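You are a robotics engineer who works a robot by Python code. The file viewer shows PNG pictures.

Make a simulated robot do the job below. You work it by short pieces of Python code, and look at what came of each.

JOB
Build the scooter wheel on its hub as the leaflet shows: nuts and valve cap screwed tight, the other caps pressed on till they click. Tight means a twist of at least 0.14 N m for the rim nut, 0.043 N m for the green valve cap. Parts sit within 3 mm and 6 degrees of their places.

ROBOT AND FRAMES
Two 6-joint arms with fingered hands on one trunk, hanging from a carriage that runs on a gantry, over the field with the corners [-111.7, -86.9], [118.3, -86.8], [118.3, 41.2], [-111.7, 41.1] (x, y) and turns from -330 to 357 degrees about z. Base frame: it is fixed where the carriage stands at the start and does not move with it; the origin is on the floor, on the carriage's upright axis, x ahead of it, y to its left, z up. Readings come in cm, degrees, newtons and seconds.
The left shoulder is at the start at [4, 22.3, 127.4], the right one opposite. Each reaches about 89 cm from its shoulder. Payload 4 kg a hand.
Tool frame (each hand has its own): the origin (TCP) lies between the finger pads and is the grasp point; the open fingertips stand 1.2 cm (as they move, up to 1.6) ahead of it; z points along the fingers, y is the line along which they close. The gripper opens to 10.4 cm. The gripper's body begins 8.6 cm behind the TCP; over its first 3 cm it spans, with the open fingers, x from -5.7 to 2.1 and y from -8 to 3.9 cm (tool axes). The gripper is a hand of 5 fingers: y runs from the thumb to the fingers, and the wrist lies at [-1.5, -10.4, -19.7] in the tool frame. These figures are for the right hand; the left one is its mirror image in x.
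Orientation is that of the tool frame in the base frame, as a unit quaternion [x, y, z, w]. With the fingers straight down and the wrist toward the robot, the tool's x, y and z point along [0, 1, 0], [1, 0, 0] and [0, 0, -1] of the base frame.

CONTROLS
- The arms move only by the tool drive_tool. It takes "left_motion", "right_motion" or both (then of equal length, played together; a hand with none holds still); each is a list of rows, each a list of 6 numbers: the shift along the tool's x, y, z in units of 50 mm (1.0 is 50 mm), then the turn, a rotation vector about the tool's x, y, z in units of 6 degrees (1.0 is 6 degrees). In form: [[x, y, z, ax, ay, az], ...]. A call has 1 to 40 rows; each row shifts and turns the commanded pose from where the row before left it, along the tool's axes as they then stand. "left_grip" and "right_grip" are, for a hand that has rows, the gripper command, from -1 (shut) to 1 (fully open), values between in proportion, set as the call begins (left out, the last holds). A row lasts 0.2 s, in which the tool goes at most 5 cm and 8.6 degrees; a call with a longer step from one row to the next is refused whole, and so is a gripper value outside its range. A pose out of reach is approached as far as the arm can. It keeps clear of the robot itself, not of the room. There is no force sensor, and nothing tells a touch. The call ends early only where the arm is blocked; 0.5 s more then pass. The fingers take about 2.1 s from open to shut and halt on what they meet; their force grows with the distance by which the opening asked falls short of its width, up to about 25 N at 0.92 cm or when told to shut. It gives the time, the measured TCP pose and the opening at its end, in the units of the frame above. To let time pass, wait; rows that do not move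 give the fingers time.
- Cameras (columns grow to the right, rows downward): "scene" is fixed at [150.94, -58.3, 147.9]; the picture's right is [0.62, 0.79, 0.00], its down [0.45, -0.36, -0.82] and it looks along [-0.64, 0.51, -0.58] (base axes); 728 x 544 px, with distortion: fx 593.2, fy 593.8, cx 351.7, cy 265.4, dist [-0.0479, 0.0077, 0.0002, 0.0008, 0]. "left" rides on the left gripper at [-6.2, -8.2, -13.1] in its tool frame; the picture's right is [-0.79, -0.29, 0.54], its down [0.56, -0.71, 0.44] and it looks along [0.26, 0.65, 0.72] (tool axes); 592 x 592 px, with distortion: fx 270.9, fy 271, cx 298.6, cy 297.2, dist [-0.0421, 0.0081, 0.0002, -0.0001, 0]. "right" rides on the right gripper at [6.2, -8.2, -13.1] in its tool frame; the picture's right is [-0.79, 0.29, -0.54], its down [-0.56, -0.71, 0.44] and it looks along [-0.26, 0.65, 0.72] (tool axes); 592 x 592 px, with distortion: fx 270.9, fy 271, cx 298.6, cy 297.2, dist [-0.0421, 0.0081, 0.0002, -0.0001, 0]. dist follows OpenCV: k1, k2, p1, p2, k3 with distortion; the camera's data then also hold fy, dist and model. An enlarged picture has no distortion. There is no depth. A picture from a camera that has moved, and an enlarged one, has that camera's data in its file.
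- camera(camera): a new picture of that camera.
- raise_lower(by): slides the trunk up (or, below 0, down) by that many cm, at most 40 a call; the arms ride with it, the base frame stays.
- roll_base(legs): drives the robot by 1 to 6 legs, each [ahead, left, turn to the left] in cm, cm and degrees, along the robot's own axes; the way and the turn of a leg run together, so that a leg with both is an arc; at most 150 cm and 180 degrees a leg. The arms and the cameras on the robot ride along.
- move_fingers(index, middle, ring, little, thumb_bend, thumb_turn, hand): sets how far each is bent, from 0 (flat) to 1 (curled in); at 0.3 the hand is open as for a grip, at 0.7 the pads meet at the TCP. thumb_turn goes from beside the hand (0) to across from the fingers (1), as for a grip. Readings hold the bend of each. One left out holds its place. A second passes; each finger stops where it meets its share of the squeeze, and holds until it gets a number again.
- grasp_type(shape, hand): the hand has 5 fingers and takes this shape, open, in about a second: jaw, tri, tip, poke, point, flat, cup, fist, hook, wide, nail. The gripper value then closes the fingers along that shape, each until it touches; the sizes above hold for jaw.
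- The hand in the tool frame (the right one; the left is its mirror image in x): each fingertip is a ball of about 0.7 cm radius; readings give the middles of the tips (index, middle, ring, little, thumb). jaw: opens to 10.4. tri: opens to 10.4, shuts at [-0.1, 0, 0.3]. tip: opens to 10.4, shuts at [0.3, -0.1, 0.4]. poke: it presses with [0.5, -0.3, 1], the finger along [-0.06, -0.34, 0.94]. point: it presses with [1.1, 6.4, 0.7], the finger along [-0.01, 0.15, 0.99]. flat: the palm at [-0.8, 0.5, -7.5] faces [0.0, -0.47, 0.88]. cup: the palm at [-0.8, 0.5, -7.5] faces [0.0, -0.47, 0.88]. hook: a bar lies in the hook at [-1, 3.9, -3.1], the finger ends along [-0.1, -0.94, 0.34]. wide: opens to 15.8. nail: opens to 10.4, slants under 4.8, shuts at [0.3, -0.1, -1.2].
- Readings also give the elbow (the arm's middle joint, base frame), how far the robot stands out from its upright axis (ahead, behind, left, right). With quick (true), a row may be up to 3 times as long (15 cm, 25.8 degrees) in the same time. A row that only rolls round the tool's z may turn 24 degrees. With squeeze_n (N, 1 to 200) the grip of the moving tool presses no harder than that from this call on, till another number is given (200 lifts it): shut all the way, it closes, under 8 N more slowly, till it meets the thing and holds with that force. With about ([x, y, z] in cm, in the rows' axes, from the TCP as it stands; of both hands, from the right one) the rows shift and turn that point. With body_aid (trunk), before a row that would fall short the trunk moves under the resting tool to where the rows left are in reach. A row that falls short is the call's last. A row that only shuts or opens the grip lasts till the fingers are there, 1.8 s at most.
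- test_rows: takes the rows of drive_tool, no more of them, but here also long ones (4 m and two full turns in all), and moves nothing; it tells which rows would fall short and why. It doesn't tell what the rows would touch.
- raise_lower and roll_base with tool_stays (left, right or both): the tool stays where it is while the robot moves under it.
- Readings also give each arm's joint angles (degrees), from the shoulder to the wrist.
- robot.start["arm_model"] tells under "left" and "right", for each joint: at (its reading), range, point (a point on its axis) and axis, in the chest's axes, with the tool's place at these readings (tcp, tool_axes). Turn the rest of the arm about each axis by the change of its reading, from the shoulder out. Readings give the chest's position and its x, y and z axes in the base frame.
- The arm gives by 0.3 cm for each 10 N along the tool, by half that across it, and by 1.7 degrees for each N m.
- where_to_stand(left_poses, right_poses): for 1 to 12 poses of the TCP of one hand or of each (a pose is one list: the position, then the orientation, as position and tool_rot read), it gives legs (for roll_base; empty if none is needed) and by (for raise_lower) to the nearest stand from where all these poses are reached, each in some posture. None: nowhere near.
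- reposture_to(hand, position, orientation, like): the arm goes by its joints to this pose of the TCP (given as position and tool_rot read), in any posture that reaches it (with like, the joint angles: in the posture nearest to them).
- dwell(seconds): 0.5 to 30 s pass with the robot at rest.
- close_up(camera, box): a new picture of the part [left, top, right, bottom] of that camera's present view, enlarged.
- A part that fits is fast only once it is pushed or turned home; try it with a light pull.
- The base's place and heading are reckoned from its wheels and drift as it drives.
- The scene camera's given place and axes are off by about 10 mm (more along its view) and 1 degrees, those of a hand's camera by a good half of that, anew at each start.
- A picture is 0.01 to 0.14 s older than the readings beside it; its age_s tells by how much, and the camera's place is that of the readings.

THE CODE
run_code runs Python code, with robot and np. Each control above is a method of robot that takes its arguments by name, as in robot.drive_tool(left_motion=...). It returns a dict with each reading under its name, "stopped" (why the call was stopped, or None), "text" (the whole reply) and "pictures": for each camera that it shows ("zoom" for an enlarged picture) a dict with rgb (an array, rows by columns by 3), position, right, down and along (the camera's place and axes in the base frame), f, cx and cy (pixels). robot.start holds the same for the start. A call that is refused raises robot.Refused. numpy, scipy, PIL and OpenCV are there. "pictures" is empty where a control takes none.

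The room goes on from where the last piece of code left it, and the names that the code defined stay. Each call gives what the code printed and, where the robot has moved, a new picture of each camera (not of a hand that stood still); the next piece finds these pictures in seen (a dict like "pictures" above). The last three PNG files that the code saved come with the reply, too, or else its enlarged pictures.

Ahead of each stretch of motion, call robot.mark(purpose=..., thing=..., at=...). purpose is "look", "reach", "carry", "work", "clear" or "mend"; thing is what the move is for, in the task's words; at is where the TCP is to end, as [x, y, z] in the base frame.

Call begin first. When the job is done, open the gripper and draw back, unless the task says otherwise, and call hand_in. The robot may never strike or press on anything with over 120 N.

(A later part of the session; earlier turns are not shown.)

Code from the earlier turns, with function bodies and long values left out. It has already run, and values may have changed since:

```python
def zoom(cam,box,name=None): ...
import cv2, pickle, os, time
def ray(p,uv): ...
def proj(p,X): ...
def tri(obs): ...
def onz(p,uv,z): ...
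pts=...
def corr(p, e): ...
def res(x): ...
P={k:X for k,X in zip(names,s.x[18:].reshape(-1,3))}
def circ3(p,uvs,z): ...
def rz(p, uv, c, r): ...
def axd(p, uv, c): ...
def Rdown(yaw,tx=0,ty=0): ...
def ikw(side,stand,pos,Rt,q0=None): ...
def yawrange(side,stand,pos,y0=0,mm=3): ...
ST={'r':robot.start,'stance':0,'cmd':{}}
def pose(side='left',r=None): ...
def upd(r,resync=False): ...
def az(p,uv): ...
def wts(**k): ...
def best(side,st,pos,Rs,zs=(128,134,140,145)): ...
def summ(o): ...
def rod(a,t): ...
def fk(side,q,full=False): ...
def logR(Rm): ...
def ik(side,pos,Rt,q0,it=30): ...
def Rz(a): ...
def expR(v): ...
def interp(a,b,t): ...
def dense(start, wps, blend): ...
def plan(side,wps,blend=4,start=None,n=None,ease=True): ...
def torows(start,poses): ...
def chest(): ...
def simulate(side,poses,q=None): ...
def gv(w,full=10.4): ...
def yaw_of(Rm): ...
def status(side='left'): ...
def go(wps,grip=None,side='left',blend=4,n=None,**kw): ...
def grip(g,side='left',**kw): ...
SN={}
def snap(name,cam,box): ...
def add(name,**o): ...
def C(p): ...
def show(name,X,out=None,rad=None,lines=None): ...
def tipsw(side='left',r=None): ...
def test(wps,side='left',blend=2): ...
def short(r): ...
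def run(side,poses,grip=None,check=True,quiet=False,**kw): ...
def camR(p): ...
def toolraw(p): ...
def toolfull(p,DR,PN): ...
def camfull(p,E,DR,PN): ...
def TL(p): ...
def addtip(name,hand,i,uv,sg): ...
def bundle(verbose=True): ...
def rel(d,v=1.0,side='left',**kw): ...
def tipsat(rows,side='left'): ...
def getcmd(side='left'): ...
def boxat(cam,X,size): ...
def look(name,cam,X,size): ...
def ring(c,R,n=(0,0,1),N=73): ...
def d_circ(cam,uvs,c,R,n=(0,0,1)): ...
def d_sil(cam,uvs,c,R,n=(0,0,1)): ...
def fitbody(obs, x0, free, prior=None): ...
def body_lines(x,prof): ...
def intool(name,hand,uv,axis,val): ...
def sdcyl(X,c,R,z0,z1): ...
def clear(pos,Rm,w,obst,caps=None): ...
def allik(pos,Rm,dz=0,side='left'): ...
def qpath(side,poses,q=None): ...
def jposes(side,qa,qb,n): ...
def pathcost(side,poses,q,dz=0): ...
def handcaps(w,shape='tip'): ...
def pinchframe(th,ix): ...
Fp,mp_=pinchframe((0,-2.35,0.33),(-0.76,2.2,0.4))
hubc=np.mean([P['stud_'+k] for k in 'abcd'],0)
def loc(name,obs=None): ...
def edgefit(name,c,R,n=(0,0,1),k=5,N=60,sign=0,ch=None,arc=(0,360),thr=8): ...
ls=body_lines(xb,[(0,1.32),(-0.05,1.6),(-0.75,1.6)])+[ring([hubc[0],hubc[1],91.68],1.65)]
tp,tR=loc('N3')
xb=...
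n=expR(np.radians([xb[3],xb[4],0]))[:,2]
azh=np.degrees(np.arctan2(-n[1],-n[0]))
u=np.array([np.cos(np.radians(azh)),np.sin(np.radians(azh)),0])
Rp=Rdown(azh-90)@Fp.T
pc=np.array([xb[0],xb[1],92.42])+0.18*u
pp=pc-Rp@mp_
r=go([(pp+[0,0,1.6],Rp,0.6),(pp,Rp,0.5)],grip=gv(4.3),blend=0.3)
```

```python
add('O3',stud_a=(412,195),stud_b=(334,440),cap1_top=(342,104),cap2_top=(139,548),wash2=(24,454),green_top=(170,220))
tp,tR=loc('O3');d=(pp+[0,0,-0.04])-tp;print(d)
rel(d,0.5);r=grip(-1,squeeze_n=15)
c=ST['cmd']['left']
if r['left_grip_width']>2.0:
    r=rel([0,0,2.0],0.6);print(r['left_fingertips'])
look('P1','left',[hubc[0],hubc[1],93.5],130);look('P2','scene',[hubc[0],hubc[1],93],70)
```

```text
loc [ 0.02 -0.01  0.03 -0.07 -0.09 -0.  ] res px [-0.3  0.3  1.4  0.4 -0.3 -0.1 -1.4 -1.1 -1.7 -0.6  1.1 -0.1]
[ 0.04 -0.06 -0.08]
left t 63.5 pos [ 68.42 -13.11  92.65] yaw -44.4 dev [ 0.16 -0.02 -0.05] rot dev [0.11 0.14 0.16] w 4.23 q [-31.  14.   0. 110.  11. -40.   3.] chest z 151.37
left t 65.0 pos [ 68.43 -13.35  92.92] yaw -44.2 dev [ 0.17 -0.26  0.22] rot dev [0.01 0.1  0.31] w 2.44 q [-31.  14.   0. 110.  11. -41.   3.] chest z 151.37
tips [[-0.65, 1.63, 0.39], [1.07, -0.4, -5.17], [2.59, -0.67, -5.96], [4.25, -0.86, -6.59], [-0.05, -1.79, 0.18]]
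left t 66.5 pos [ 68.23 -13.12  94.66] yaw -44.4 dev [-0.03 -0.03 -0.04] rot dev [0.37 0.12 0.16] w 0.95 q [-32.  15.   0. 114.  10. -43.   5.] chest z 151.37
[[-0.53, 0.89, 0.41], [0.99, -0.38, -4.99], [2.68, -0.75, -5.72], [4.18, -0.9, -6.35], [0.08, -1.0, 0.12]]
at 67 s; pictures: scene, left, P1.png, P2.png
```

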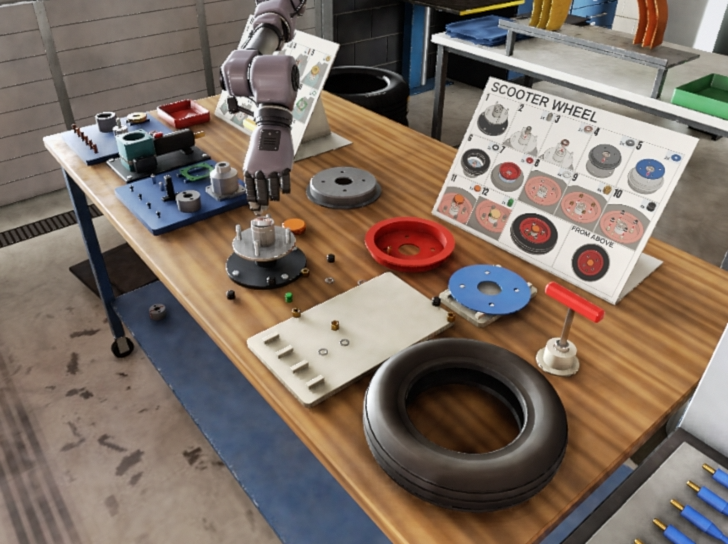

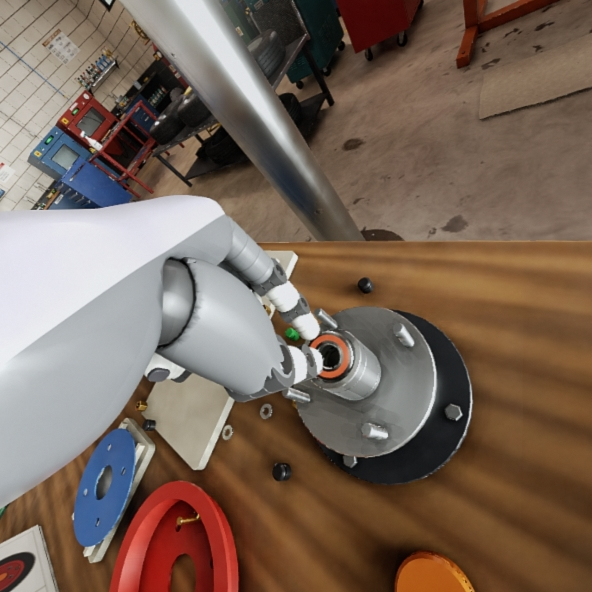

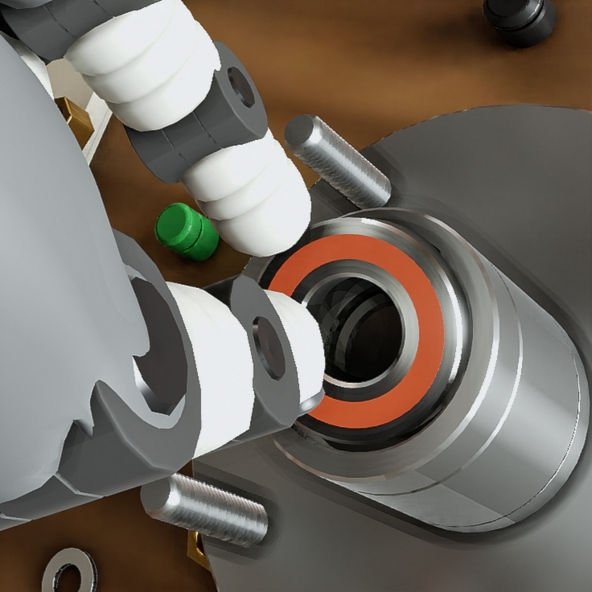

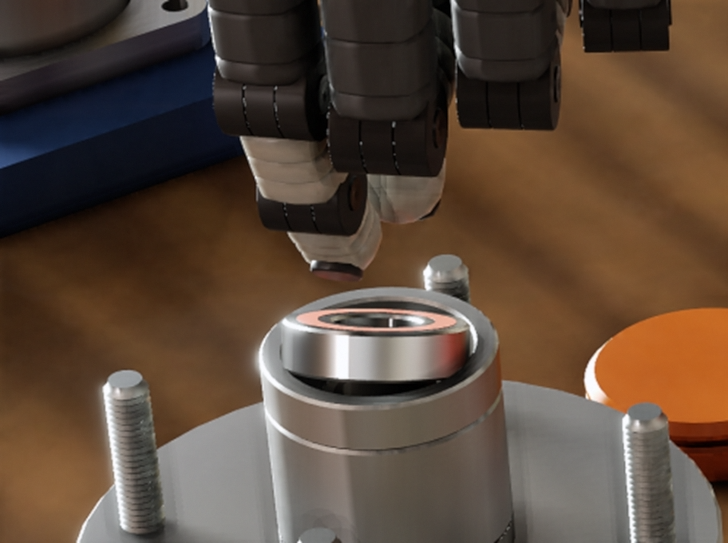

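```python
robot.mark(purpose='mend',thing='bearing, tilted in its seat',at=[66.9,-12.3,93])
r=upd(robot.grasp_type(shape='tri',hand='left'));print(r['left_fingertips'])
look('Q1','left',[hubc[0],hubc[1],92.3],100);look('Q2','scene',[hubc[0],hubc[1],92],50);look('Q3','left',[hubc[0],hubc[1],89],260)
```

```text
[[-1.07, 5.15, 0.51], [0.94, 5.19, 0.44], [2.6, -0.65, -5.52], [4.2, -0.87, -6.27], [-0.1, -5.51, 0.33]]
at 72 s; pictures: scene, left, Q1.png, Q2.png, Q3.png
```

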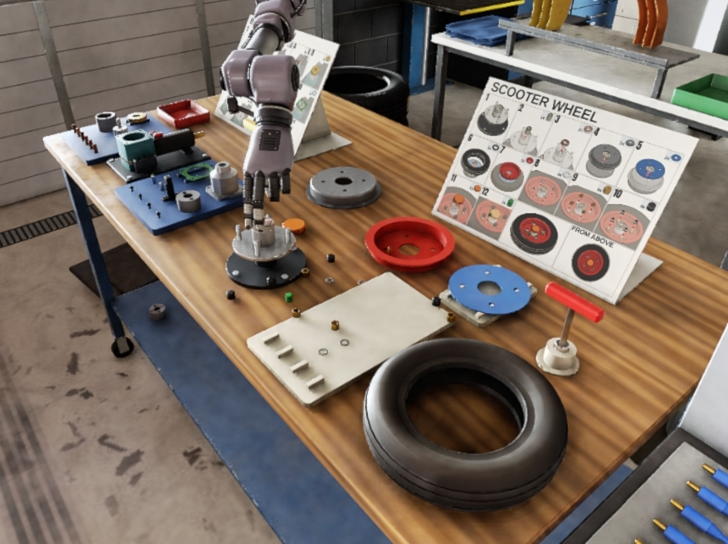

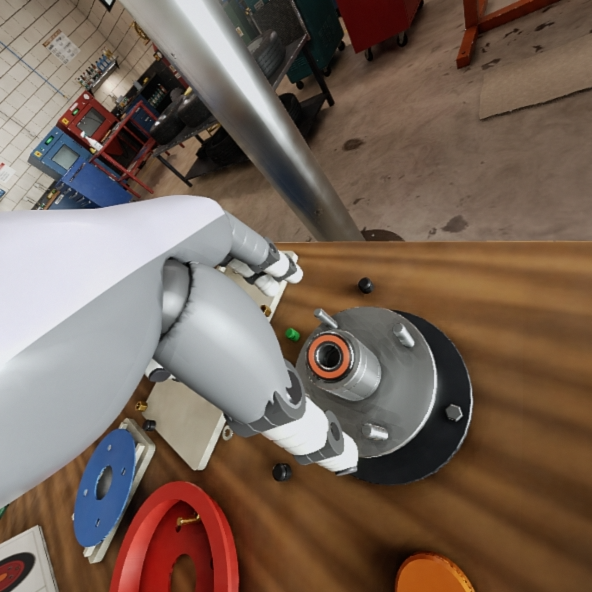

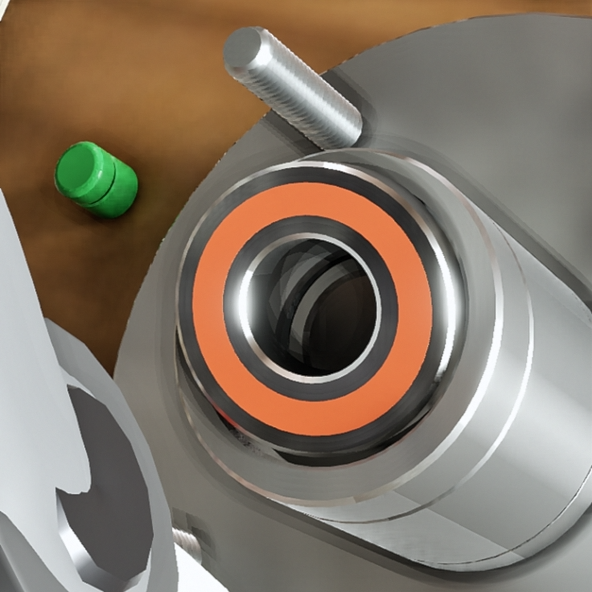

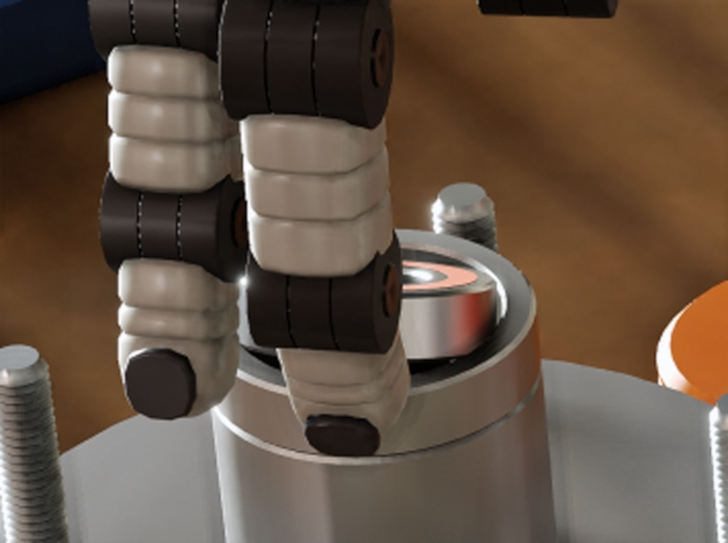

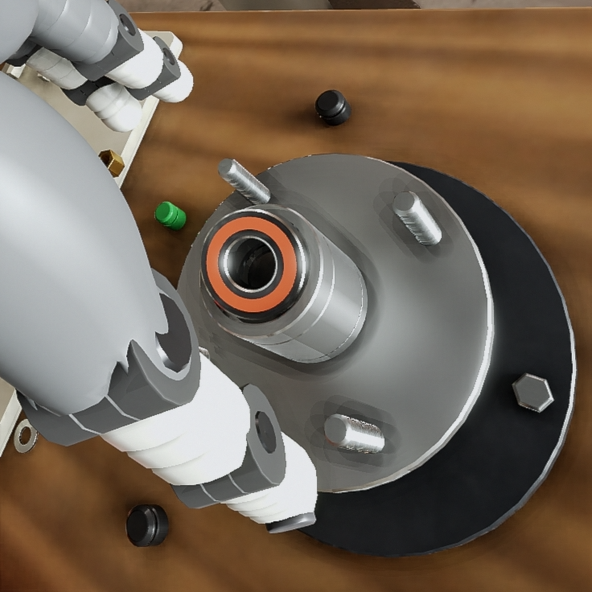

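```python
add('Q3',stud_a=(403,202),stud_b=(335,428),stud_d=(227,167),cap1_top=(330,102),cap2_top=(139,526),wash2=(26,436),green_top=(164,212))
tp,tR=loc('Q3');print(tp-ST['cmd']['left'][0])
def seal(name):
    im=SN[name]['rgb'].astype(float);m=((im[...,0]-im[...,2]>90)&(im[...,0]>1.45*im[...,1])&(im[...,0]>150)).astype(np.uint8)
    cs,h=cv2.findContours(m,cv2.RETR_CCOMP,cv2.CHAIN_APPROX_NONE);cs=sorted(cs,key=cv2.contourArea)[::-1]
    return [c[:,0].astype(float) for c in cs[:2]]
co,ci=seal('Q1')
xb=fitbody([('Q1','c',0,1.36,co[::len(co)//16]),('P2','c',0,1.36,[(297,319),(330,329),(375,332),(420,330),(456,321),(420,311),(375,308),(330,311)])],[67.75,-13.37,92.1,-15,-18,0],[0,1,2,3,4,5])
n=expR(np.radians([xb[3],xb[4],0]))[:,2];azh=np.degrees(np.arctan2(-n[1],-n[0]));print('high az',azh,'tilt',np.degrees(np.arccos(n[2])),'offset',xb[:2]-hubc[:2])
ls=body_lines(xb,[(0,1.36+xb[5]),(-0.05,1.6),(-0.75,1.6)])+[ring([hubc[0],hubc[1],91.68],1.65)]
show('Q1',[],lines=ls);show('P2',[],lines=ls)
```

```text
loc [-0.    0.02  0.05 -0.09 -0.04  0.  ] res px [ 0.2 -0.1  0.5  1.6 -0.9 -0.6  0.1 -0.1 -1.5 -0.6  0.1 -0.3  0.3 -0.3]
[-0.09 -0.01 -0.03]
fit [ 67.77 -13.26  92.1  -15.16 -16.63  -0.  ] res [ 0.4  0.3  0.3  0.3 -0.4  0.1 -0.2 -0.3  0.2  0.8  0.3  0.3 -0.8 -0.6  0.  -0.1 -0.5  0.6  0.1  0.5 -0.1 -1.  -0.4  0.5 -0.6]
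high az -42.36112951628763 tilt 22.50406980989977 offset [-0.03  0.02]
at 72 s; pictures: Q1.png, P2.png
```

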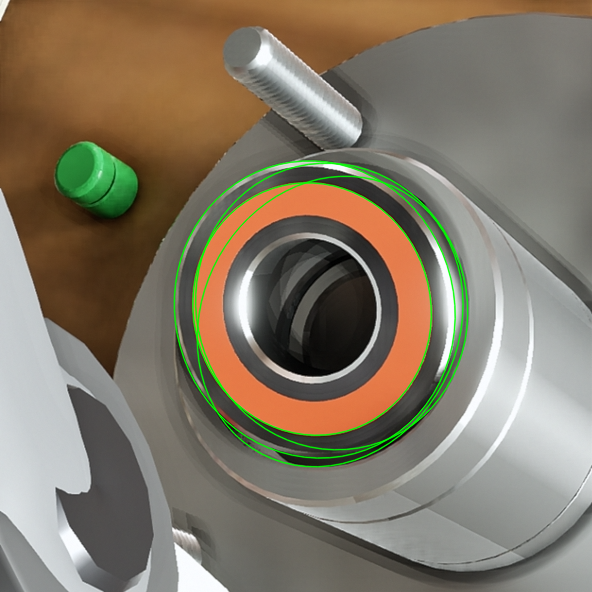

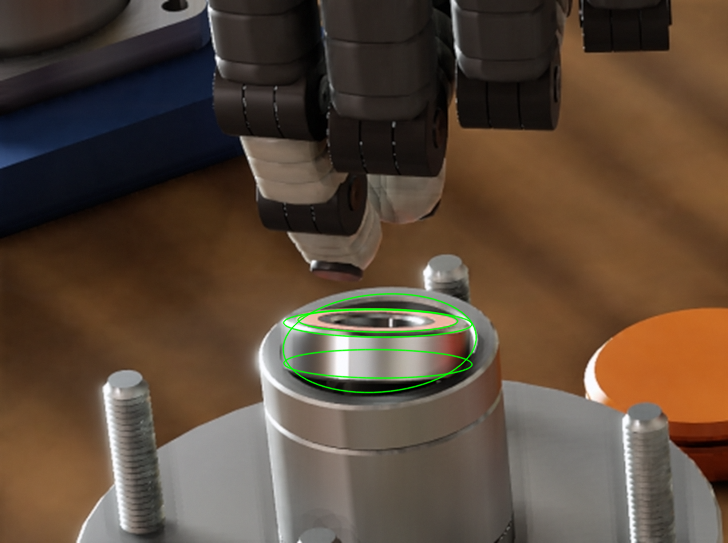

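```python
u=np.array([np.cos(np.radians(azh)),np.sin(np.radians(azh)),0]);Rt=Rdown(azh);ft=np.array([0.1,2.87,0.39])
def at(rad,z): return np.array([hubc[0],hubc[1],z])+rad*u-Rt@ft
c=ST['cmd']['left']
r=go([(at(1.95,94.1),Rt,0.5),(at(1.95,93.4),Rt,0.4)],grip=gv(4.3),blend=0.2,squeeze_n=200);print(r['left_fingertips'])
look('R2','scene',[hubc[0],hubc[1],92],60);look('R3','left',[hubc[0],hubc[1],89],260)
```

```text
left t 75.6 pos [ 67.02 -12.74  93.7 ] yaw -42.7 dev [-0.04  0.   -0.09] rot dev [-0.2   0.16 -0.35] w 4.14 q [-34.  13.   0. 113.   8. -42.   6.] chest z 151.37
[[-0.84, 2.54, 0.38], [1.0, 2.7, 0.45], [2.59, -0.67, -5.61], [4.16, -1.03, -6.15], [-0.05, -2.71, 0.17]]
at 76 s; pictures: scene, left, R2.png, R3.png
```

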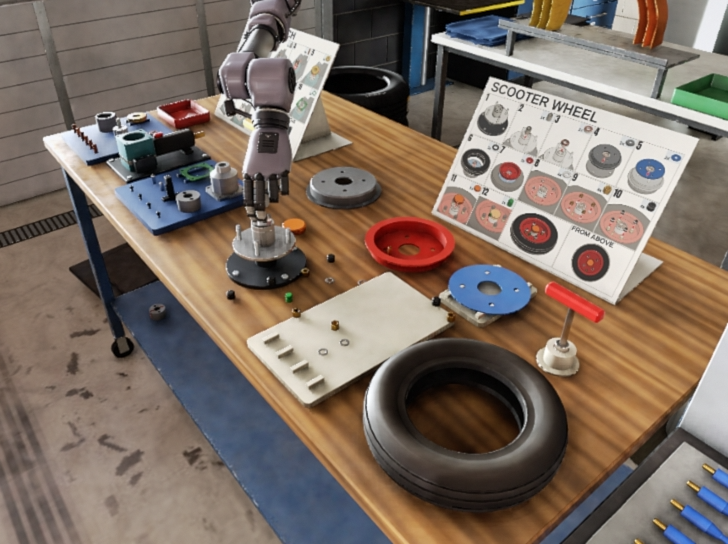

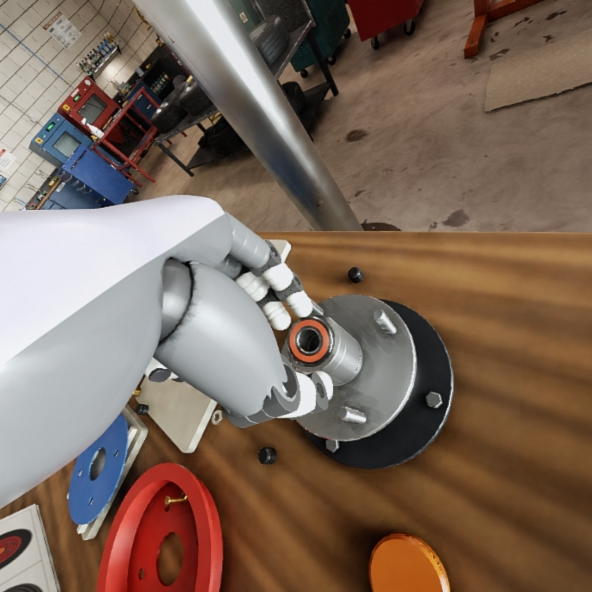

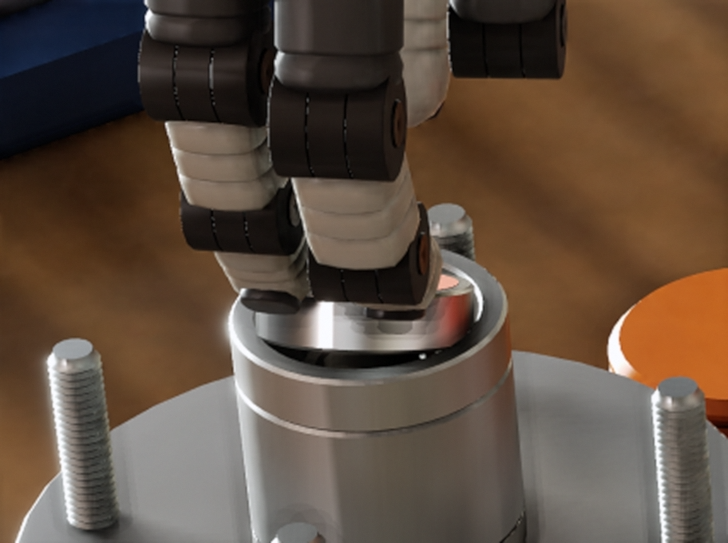

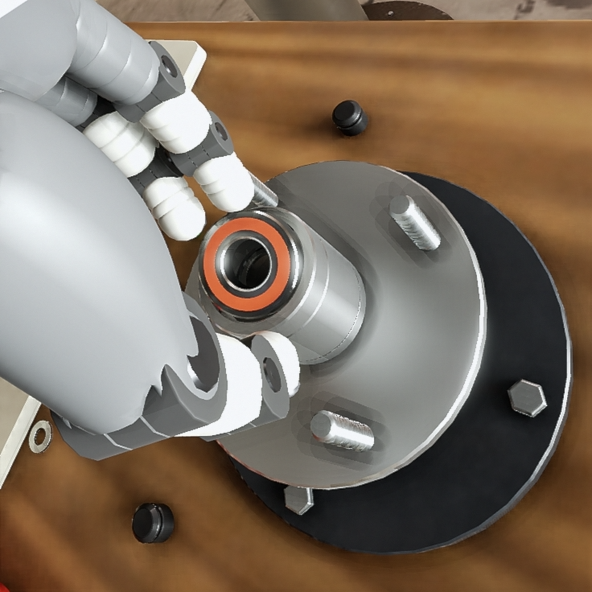

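```python
add('R3',stud_a=(400,205),stud_b=(321,424),cap1_top=(347,111),cap2_top=(145,523),wash2=(40,437))
tp,tR=loc('R3');print(tp-ST['cmd']['left'][0])
look('R1','left',[hubc[0],hubc[1],92.3],100)
co,ci=seal('R1')
xb=fitbody([('R1','c',0,1.36,co[::len(co)//24])],xb,[0,1,2,3,4],prior=[.3,.3,.05,20,20,1])
n=expR(np.radians([xb[3],xb[4],0]))[:,2];print('high az',np.degrees(np.arctan2(-n[1],-n[0])),'tilt',np.degrees(np.arccos(n[2])),'offset',xb[:2]-hubc[:2])
v=np.array([-u[1],u[0],0])
for t in r['left_fingertips'][:2]:
    w=tp+tR@np.array(t)-[hubc[0],hubc[1],0];print('rad',w@u,'lat',w@v,'z',w[2])
ls=body_lines(xb,[(0,1.36),(-0.05,1.6),(-0.75,1.6)]);tt=[tp+tR@np.array(t) for t in r['left_fingertips'][:2]]
show('R1',tt,rad=.68,lines=ls);show('R2',tt,rad=.68,lines=ls)
```

```text
loc [-0.    0.   -0.01 -0.02 -0.02  0.02] res px [-0.2 -0.4  0.9  0.5 -1.3  0.3 -0.6 -0.   0.8 -0.4]
[-0.09  0.09 -0.07]
fit [ 67.82 -13.23  92.06 -16.28 -16.34  -0.  ] res [ 0.2 -0.2 -0.1  0.   0.1 -0.2 -0.4  0.3  0.1  0.2 -0.3 -0.1 -0.1 -0.4 -0.3 -0.3  0.6  0.1 -0.3  0.3 -0.  -0.1 -0.3 -0.6  0.1  0.2  0.1 -0.7 -0.1
  0.   0. ]
high az -44.892500592653576 tilt 23.06035505699349 offset [0.01 0.05]
rad 1.492877557157898 lat -0.9474394920890614 z 93.34894663328735
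rad 1.6598636751457143 lat 0.8915990337727949 z 93.27050597549302
at 76 s; pictures: R1.png, R2.png
```

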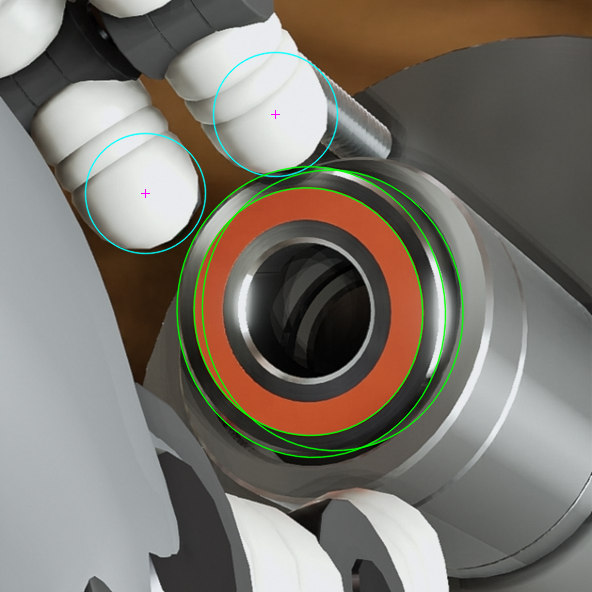

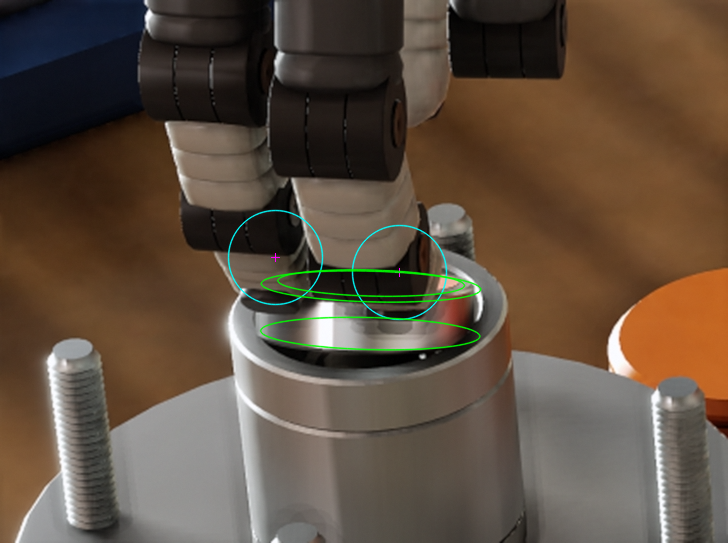

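```python
c=ST['cmd']['left'];U=lambda a,z: (c[0]+a*u+[0,0,z],c[1])
r=run('left',[U(0.18,-0.05),U(0.15,-0.16),U(0.0,-0.24),U(-0.15,-0.32),U(-0.25,-0.42),U(-0.23,-0.55),U(-0.2,-0.68),U(-0.16,-0.8),U(-0.13,-0.9)]);print(r['left_fingertips'])
look('R1','left',[hubc[0],hubc[1],92.3],100);look('R2','scene',[hubc[0],hubc[1],92],60)
```

```text
left t 78.3 pos [ 66.9  -12.8   92.76] yaw -42.6 dev [-0.06 -0.15 -0.13] rot dev [-0.09  0.21 -0.25] w 4.33 q [-33.  13.   0. 112.   8. -41.   5.] chest z 151.37
[[-0.82, 2.86, 0.36], [1.05, 2.92, 0.44], [2.65, -0.66, -5.52], [4.08, -0.92, -6.14], [-0.02, -2.91, 0.21]]
at 78 s; pictures: scene, left, R1.png, R2.png
```

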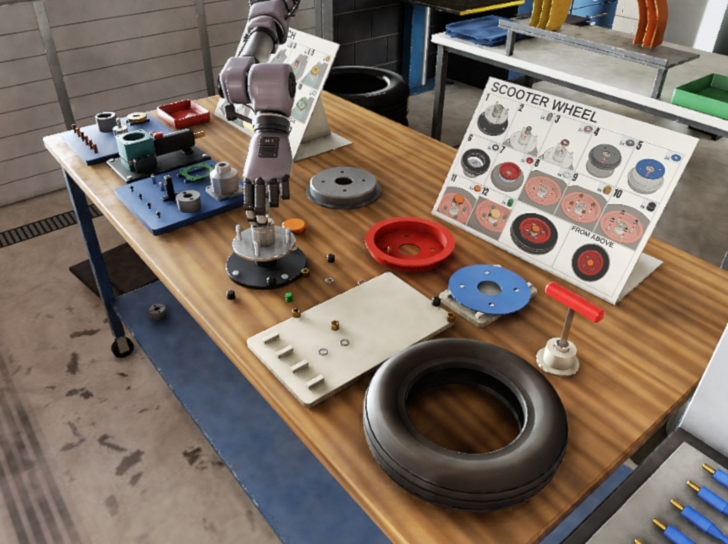

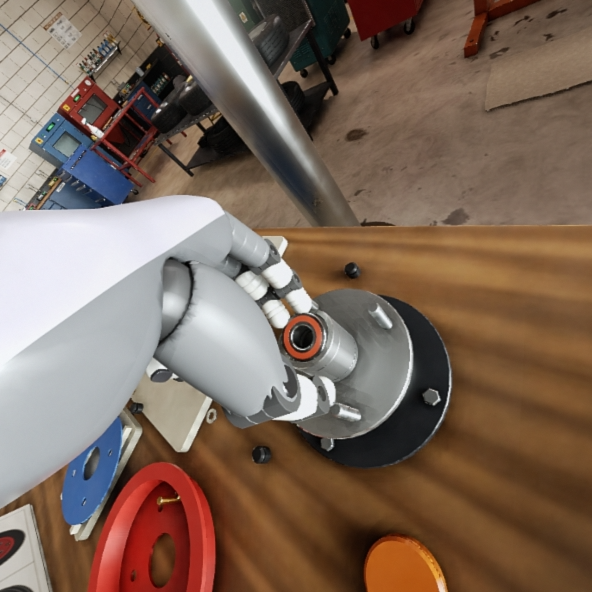

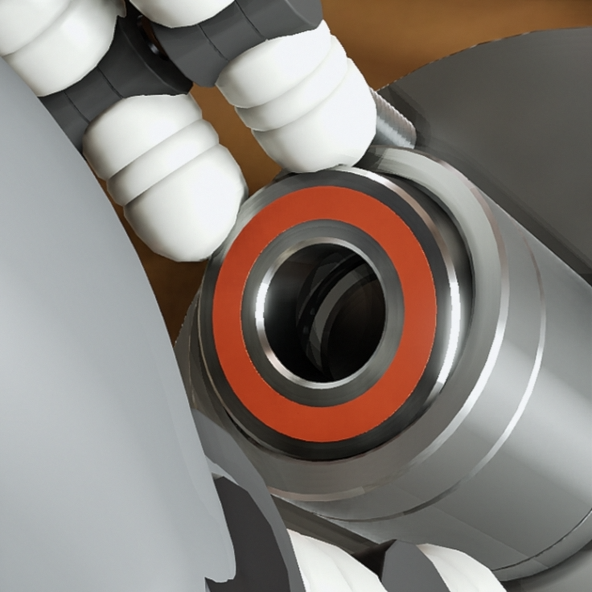

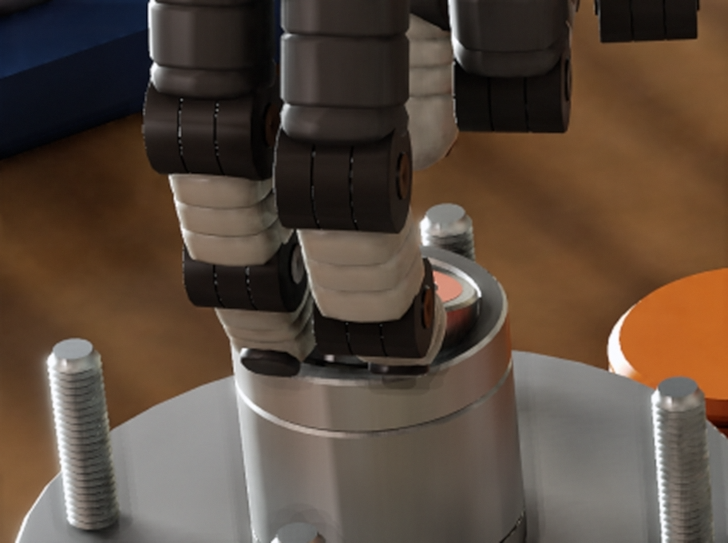

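```python
look('R3','left',[hubc[0],hubc[1],89],260)
def autoloc(name,keys=None,k=9):
    # refine the hand pose from the flange rim, boss rim and stud tips is done by hand; here only a prediction
    p=SN[name];return {k:np.round(proj(C(p),P[k])[0]) for k in (keys or ['stud_a','stud_b','stud_c','stud_d','cap1_top','cap2_top','wash2','bolt1'])}
print(autoloc('R3'))
co,ci=seal('R1')
xb=fitbody([('R1','c',0,1.36,co[::len(co)//24])],xb,[0,1,2,3,4],prior=[.3,.3,.3,20,20,1])
n=expR(np.radians([xb[3],xb[4],0]))[:,2];print('high az',np.degrees(np.arctan2(-n[1],-n[0])),'tilt',np.degrees(np.arccos(n[2])),'offset',xb[:2]-hubc[:2])
```

```text
{'stud_a': array([404., 201.]), 'stud_b': array([322., 428.]), 'stud_c': array([156., 344.]), 'stud_d': array([235., 168.]), 'cap1_top': array([355., 111.]), 'cap2_top': array([147., 531.]), 'wash2': array([ 45., 443.]), 'bolt1': array([302., 504.])}
fit [ 67.7  -13.25  91.97 -14.7   -9.44  -0.  ] res [ 0.1  0.2  0.1 -1.  -0.1  0.2  0.5  0.2 -0.3 -0.3  0.1  0.5 -0.5 -0.2 -0.1  0.7  0.  -0.5  0.1  0.2 -0.  -0.1 -0.3  0.   0.3 -0.4 -0.  -0.3  0.1
  0.3  0. ]
high az -57.284045329359145 tilt 17.47114977645088 offset [-0.11  0.04]
at 78 s; pictures: R3.png
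```

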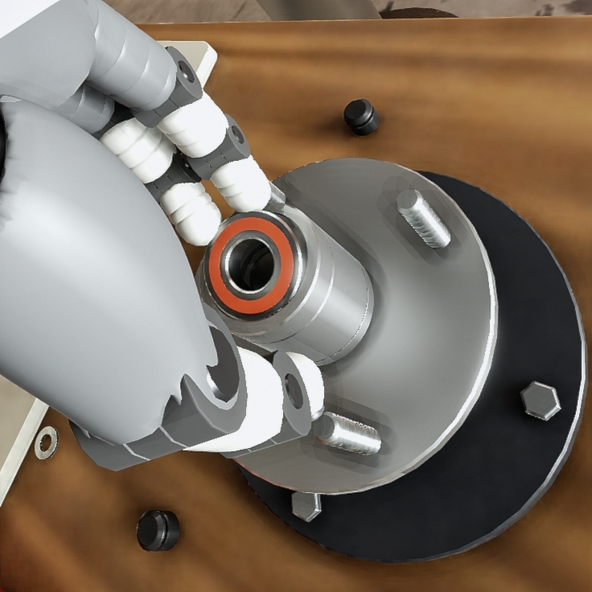

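```python
c=ST['cmd']['left'];azh=-54;u=np.array([np.cos(np.radians(azh)),np.sin(np.radians(azh)),0]);Rt=Rdown(azh);ft=np.array([0.1,2.89,0.39])
off=np.array([-0.06,-0.08,-0.1])
r=go([(c[0]+[0.08,-0.08,0.95],c[1],0.5),(at(1.42,93.3)-off,Rt,0.4),(at(1.3,92.9)-off,Rt,0.2),(at(1.25,92.35)-off,Rt,0.15)],blend=0.1);print(r['left_fingertips'])
look('R1','left',[hubc[0],hubc[1],92.3],100);look('R2','scene',[hubc[0],hubc[1],92],60)
```

```text
left t 81.0 pos [ 66.99 -12.06  93.35] yaw -54.0 dev [ 0.17 -0.12  0.51] rot dev [-0.44 -0.5   0.  ] w 4.25 q [-34.  19.   0. 113.  21. -40.  -8.] chest z 151.38
[[-0.75, 2.86, 0.42], [0.97, 2.72, 0.34], [2.65, -0.66, -5.52], [4.08, -0.92, -6.14], [-0.02, -2.91, 0.21]]
at 81 s; pictures: scene, left, R1.png, R2.png
```

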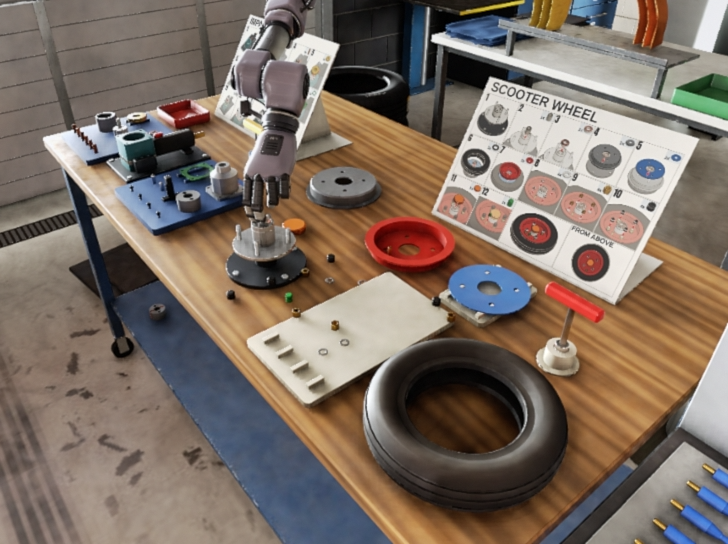

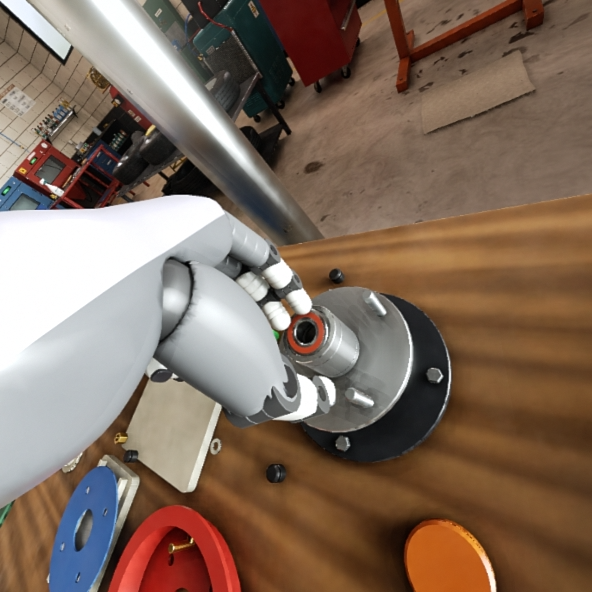

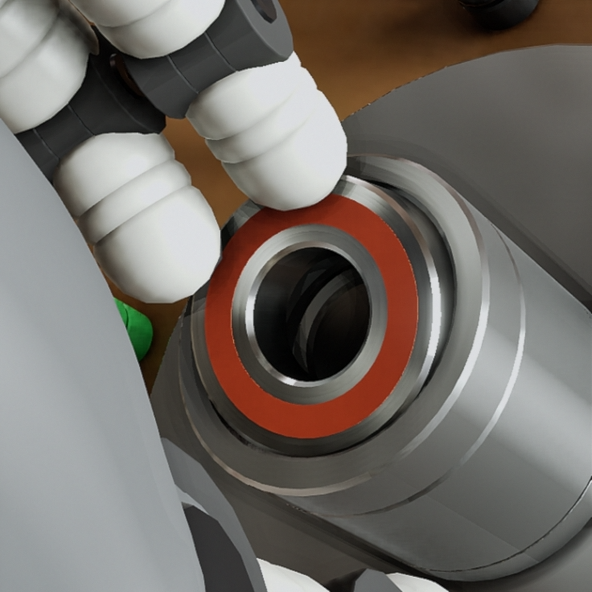

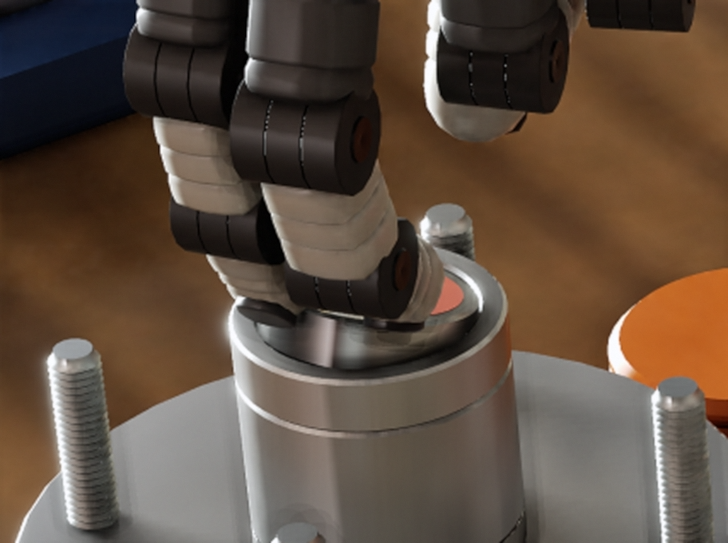

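```python
def bearfit(name='R1',x0=None,zs=.3):
    co,ci=seal(name)
    hull=cv2.convexHull(co.astype(np.float32))[:,0];e=cv2.fitEllipse(hull)
    x=fitbody([(name,'c',0,1.36,co[::len(co)//40])],xb if x0 is None else x0,[0,1,2,3,4],prior=[.3,.3,zs,20,20,1])
    n=expR(np.radians([x[3],x[4],0]))[:,2];print('high az',np.degrees(np.arctan2(-n[1],-n[0])),'tilt',np.degrees(np.arccos(n[2])),'offset',x[:2]-hubc[:2]);return x
xb=bearfit();ls=body_lines(xb,[(0,1.36),(-0.05,1.6),(-0.75,1.6)]);show('R2',[],lines=ls)
```

```text
Traceback (most recent call last):
  File "code69", line 7, in <module>
    xb=bearfit();ls=body_lines(xb,[(0,1.36),(-0.05,1.6),(-0.75,1.6)]);show('R2',[],lines=ls)
  File "code69", line 4, in bearfit
    hull=cv2.convexHull(co.astype(np.float32))[:,0];e=cv2.fitEllipse(hull)
                                                      ~~~~~~~~~~~~~~^^^^^^
cv2.error: OpenCV(4.12.0) /io/opencv/modules/imgproc/src/shapedescr.cpp:361: error: (-201:Incorrect size of input array) There should be at least 5 points to fit the ellipse in function 'fitEllipseNoDirect'
at 81 s; pictures: none, as the robot has not moved
```

```python
def seal(name):
    im=cv2.GaussianBlur(SN[name]['rgb'].astype(float),(0,0),0.8);m=((im[...,0]-im[...,1]>62)&(im[...,0]>1.5*im[...,1])).astype(np.uint8)
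    cs,h=cv2.findContours(m,cv2.RETR_CCOMP,cv2.CHAIN_APPROX_NONE);cs=sorted(cs,key=cv2.contourArea)[::-1]
    return [c[:,0].astype(float) for c in cs[:2]]
def bearfit(name='R1',x0=None,zs=.3):
    co,ci=seal(name)
    x=fitbody([(name,'c',0,1.36,co[::max(1,len(co)//40)])],xb if x0 is None else x0,[0,1,2,3,4],prior=[.3,.3,zs,20,20,1])
    n=expR(np.radians([x[3],x[4],0]))[:,2];print('high az',np.degrees(np.arctan2(-n[1],-n[0])),'tilt',np.degrees(np.arccos(n[2])),'offset',x[:2]-hubc[:2]);return x
xb=bearfit();ls=body_lines(xb,[(0,1.36),(-0.05,1.6),(-0.75,1.6)]);show('R2',[],lines=ls)
```

```text
fit [ 68.07 -13.26  91.64  -8.31  -5.01  -0.  ] res [  6.5  -4.8 -10.1 -10.4  -5.2  -1.7   1.   -3.4  -1.6   3.3   5.6   4.6   2.5   1.3   0.3  -0.3  -1.6  -1.5  -1.7  -1.3  -1.2   0.    0.9   0.6
   1.2   2.    1.6   0.7  -0.1  -0.6  -0.9  -1.3  -1.7  -1.1  -1.2  -0.7   0.    1.5   3.8   5.1   6.7   1.2  -0.1  -1.1   0.3   0.2   0. ]
high az -58.919809528684084 tilt 9.70100474107641 offset [0.27 0.02]
at 81 s; pictures: R2.png
```

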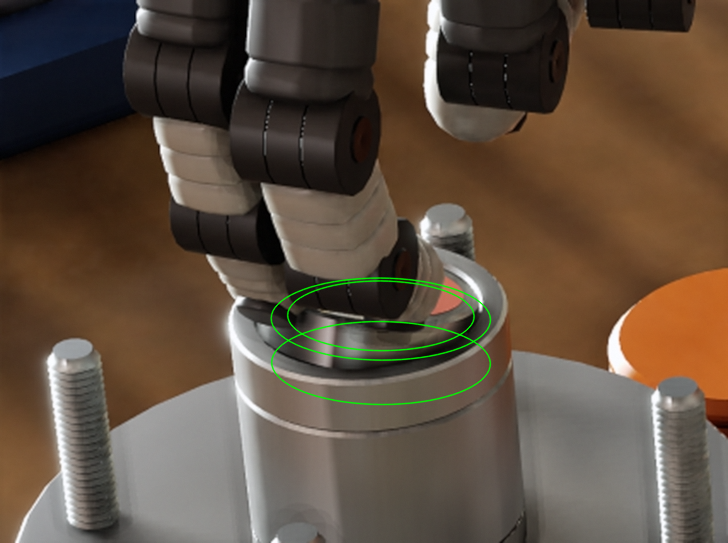

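```python
c=ST['cmd']['left']
r=run('left',[(c[0]+[0,0,-z]-0.1*z*u,c[1]) for z in (0.15,0.3,0.45,0.55)]);print(r['left_fingertips'])
look('R1','left',[hubc[0],hubc[1],92.3],100);look('R2','scene',[hubc[0],hubc[1],92],60)
```

```text
left t 82.3 pos [ 66.97 -12.12  93.21] yaw -54.0 dev [ 0.18 -0.23  0.92] rot dev [-0.95 -0.79  0.  ] w 4.23 q [-35.  19.   0. 113.  21. -39.  -8.] chest z 151.38
[[-0.75, 2.86, 0.42], [0.97, 2.72, 0.34], [2.65, -0.66, -5.52], [4.08, -0.92, -6.14], [-0.02, -2.91, 0.21]]
at 82 s; pictures: scene, R1.png, R2.png
```

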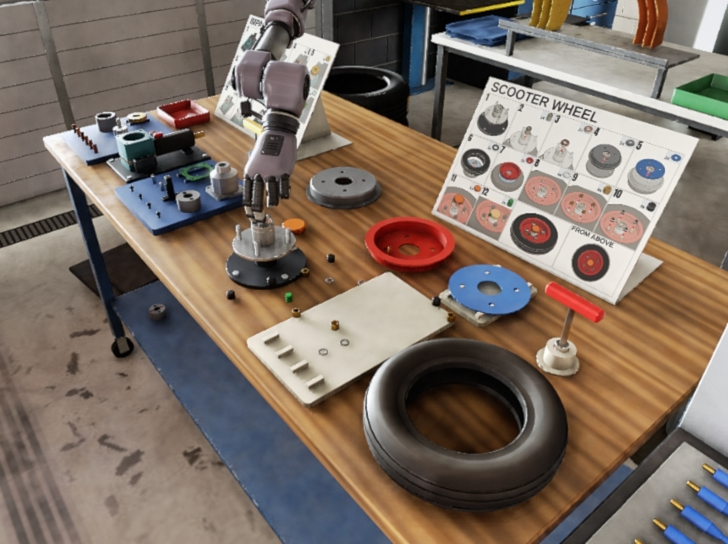

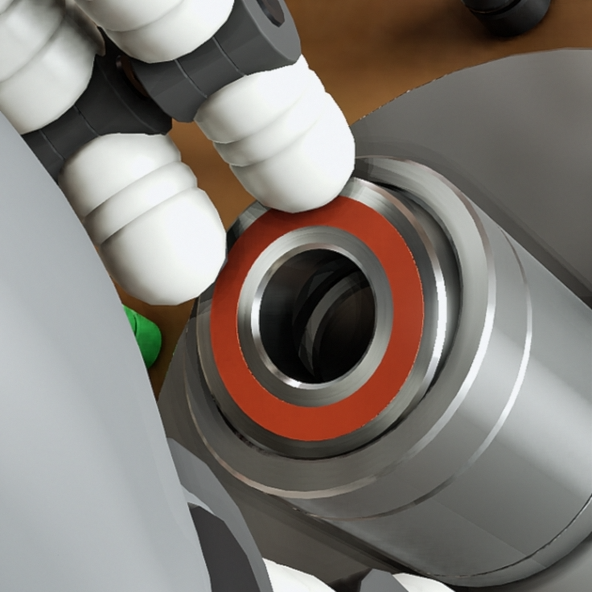

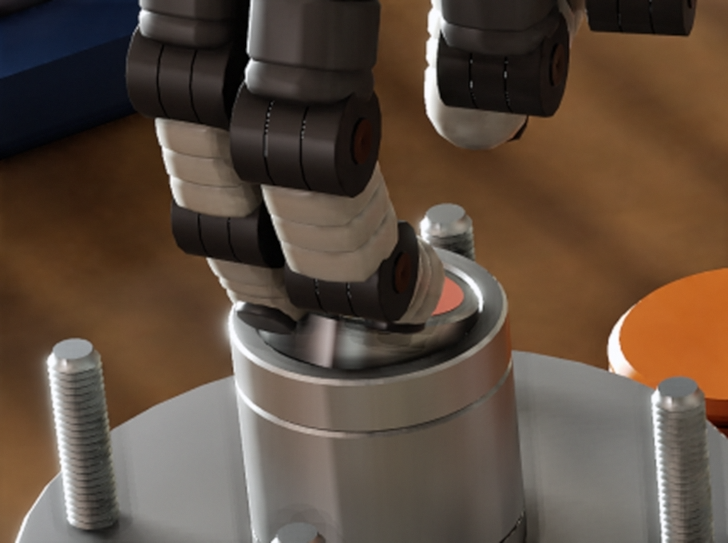

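```python
c=ST['cmd']['left'];fc=c[0]+c[1]@ft
def rock(z,a):
    Rm=expR(u*np.radians(a))@c[1];return (fc+[0,0,-z]-Rm@ft,Rm)
r=run('left',[rock(0.15,2),rock(0.3,4),rock(0.4,0),rock(0.45,-4),rock(0.5,-4),rock(0.55,0),rock(0.55,0)]);print(r['left_fingertips'])
look('R1','left',[hubc[0],hubc[1],92.3],100);look('R2','scene',[hubc[0],hubc[1],92],60)
```

```text
left t 84.2 pos [ 67.08 -12.17  92.76] yaw -54.4 dev [ 0.29 -0.28  1.02] rot dev [-1.06 -1.55 -0.36] w 4.38 q [-34.  18.   0. 112.  21. -38.  -9.] chest z 151.37
[[-0.79, 2.88, 0.31], [1.03, 3.27, 0.41], [2.65, -0.66, -5.52], [4.08, -0.92, -6.14], [-0.02, -2.91, 0.21]]
at 84 s; pictures: scene, left, R1.png, R2.png
```

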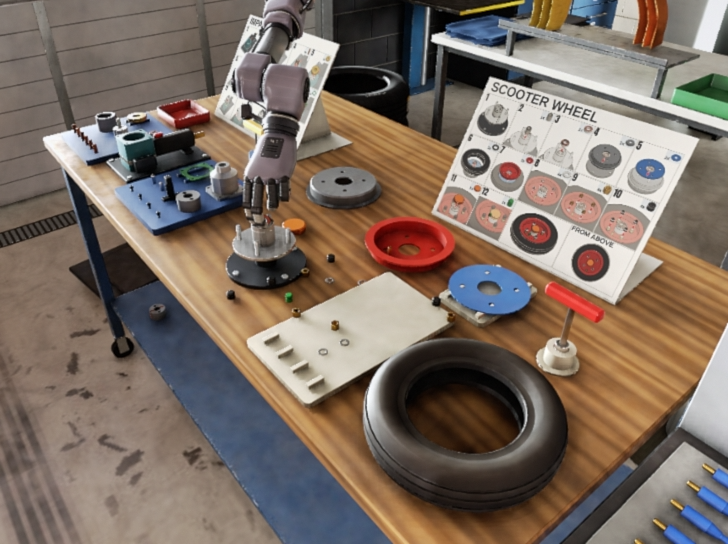

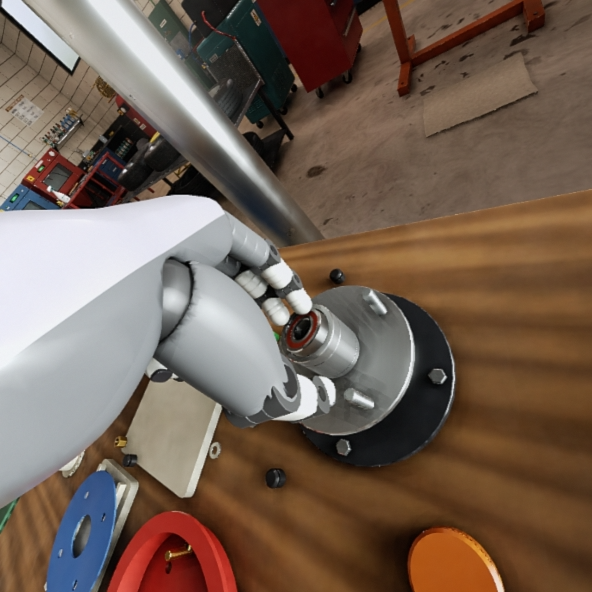

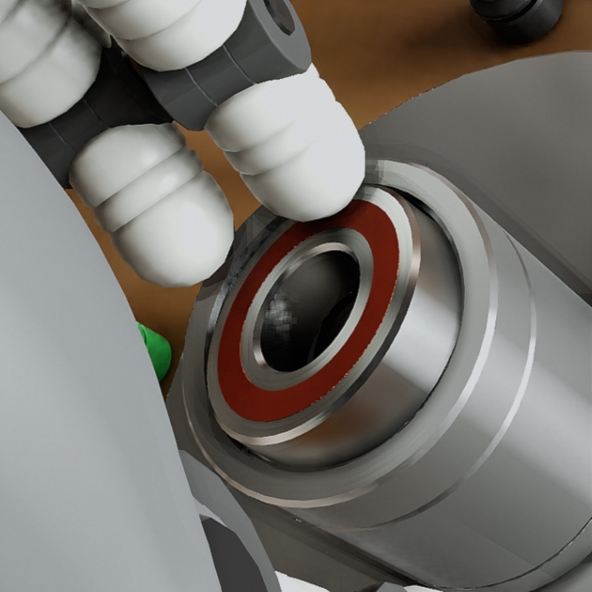

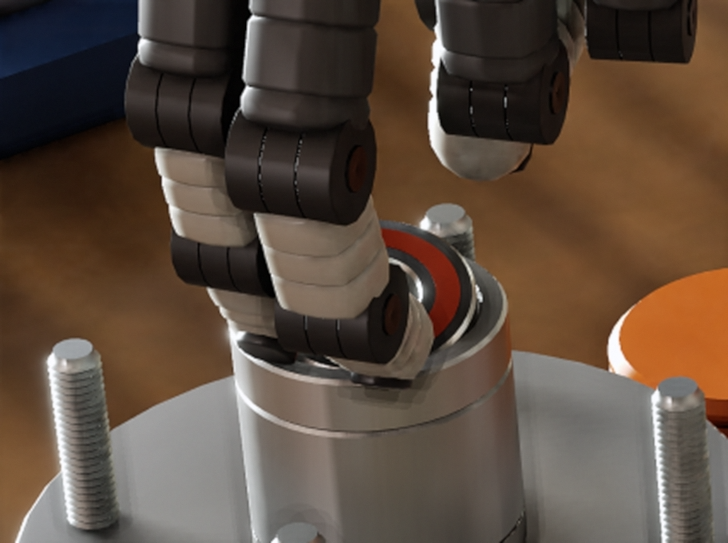

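```python
c=ST['cmd']['left']
r=go([(c[0]+[0,0,1.6],c[1],0.7),(np.array([67.0,-13.2,95.2]),Rdown(-25),1)],blend=0.5)
look('R1','left',[hubc[0],hubc[1],92.3],100);look('R2','scene',[hubc[0],hubc[1],92],60);look('R3','left',[hubc[0],hubc[1],89],260)
```

```text
left t 86.1 pos [ 67.08 -13.08  95.22] yaw -25.1 dev [0.08 0.12 0.02] rot dev [ 0.06 -0.1  -0.07] w 4.35 q [-33.   6.   0. 114. -11. -47.  26.] chest z 151.37
at 86 s; pictures: scene, left, R1.png, R2.png, R3.png
```

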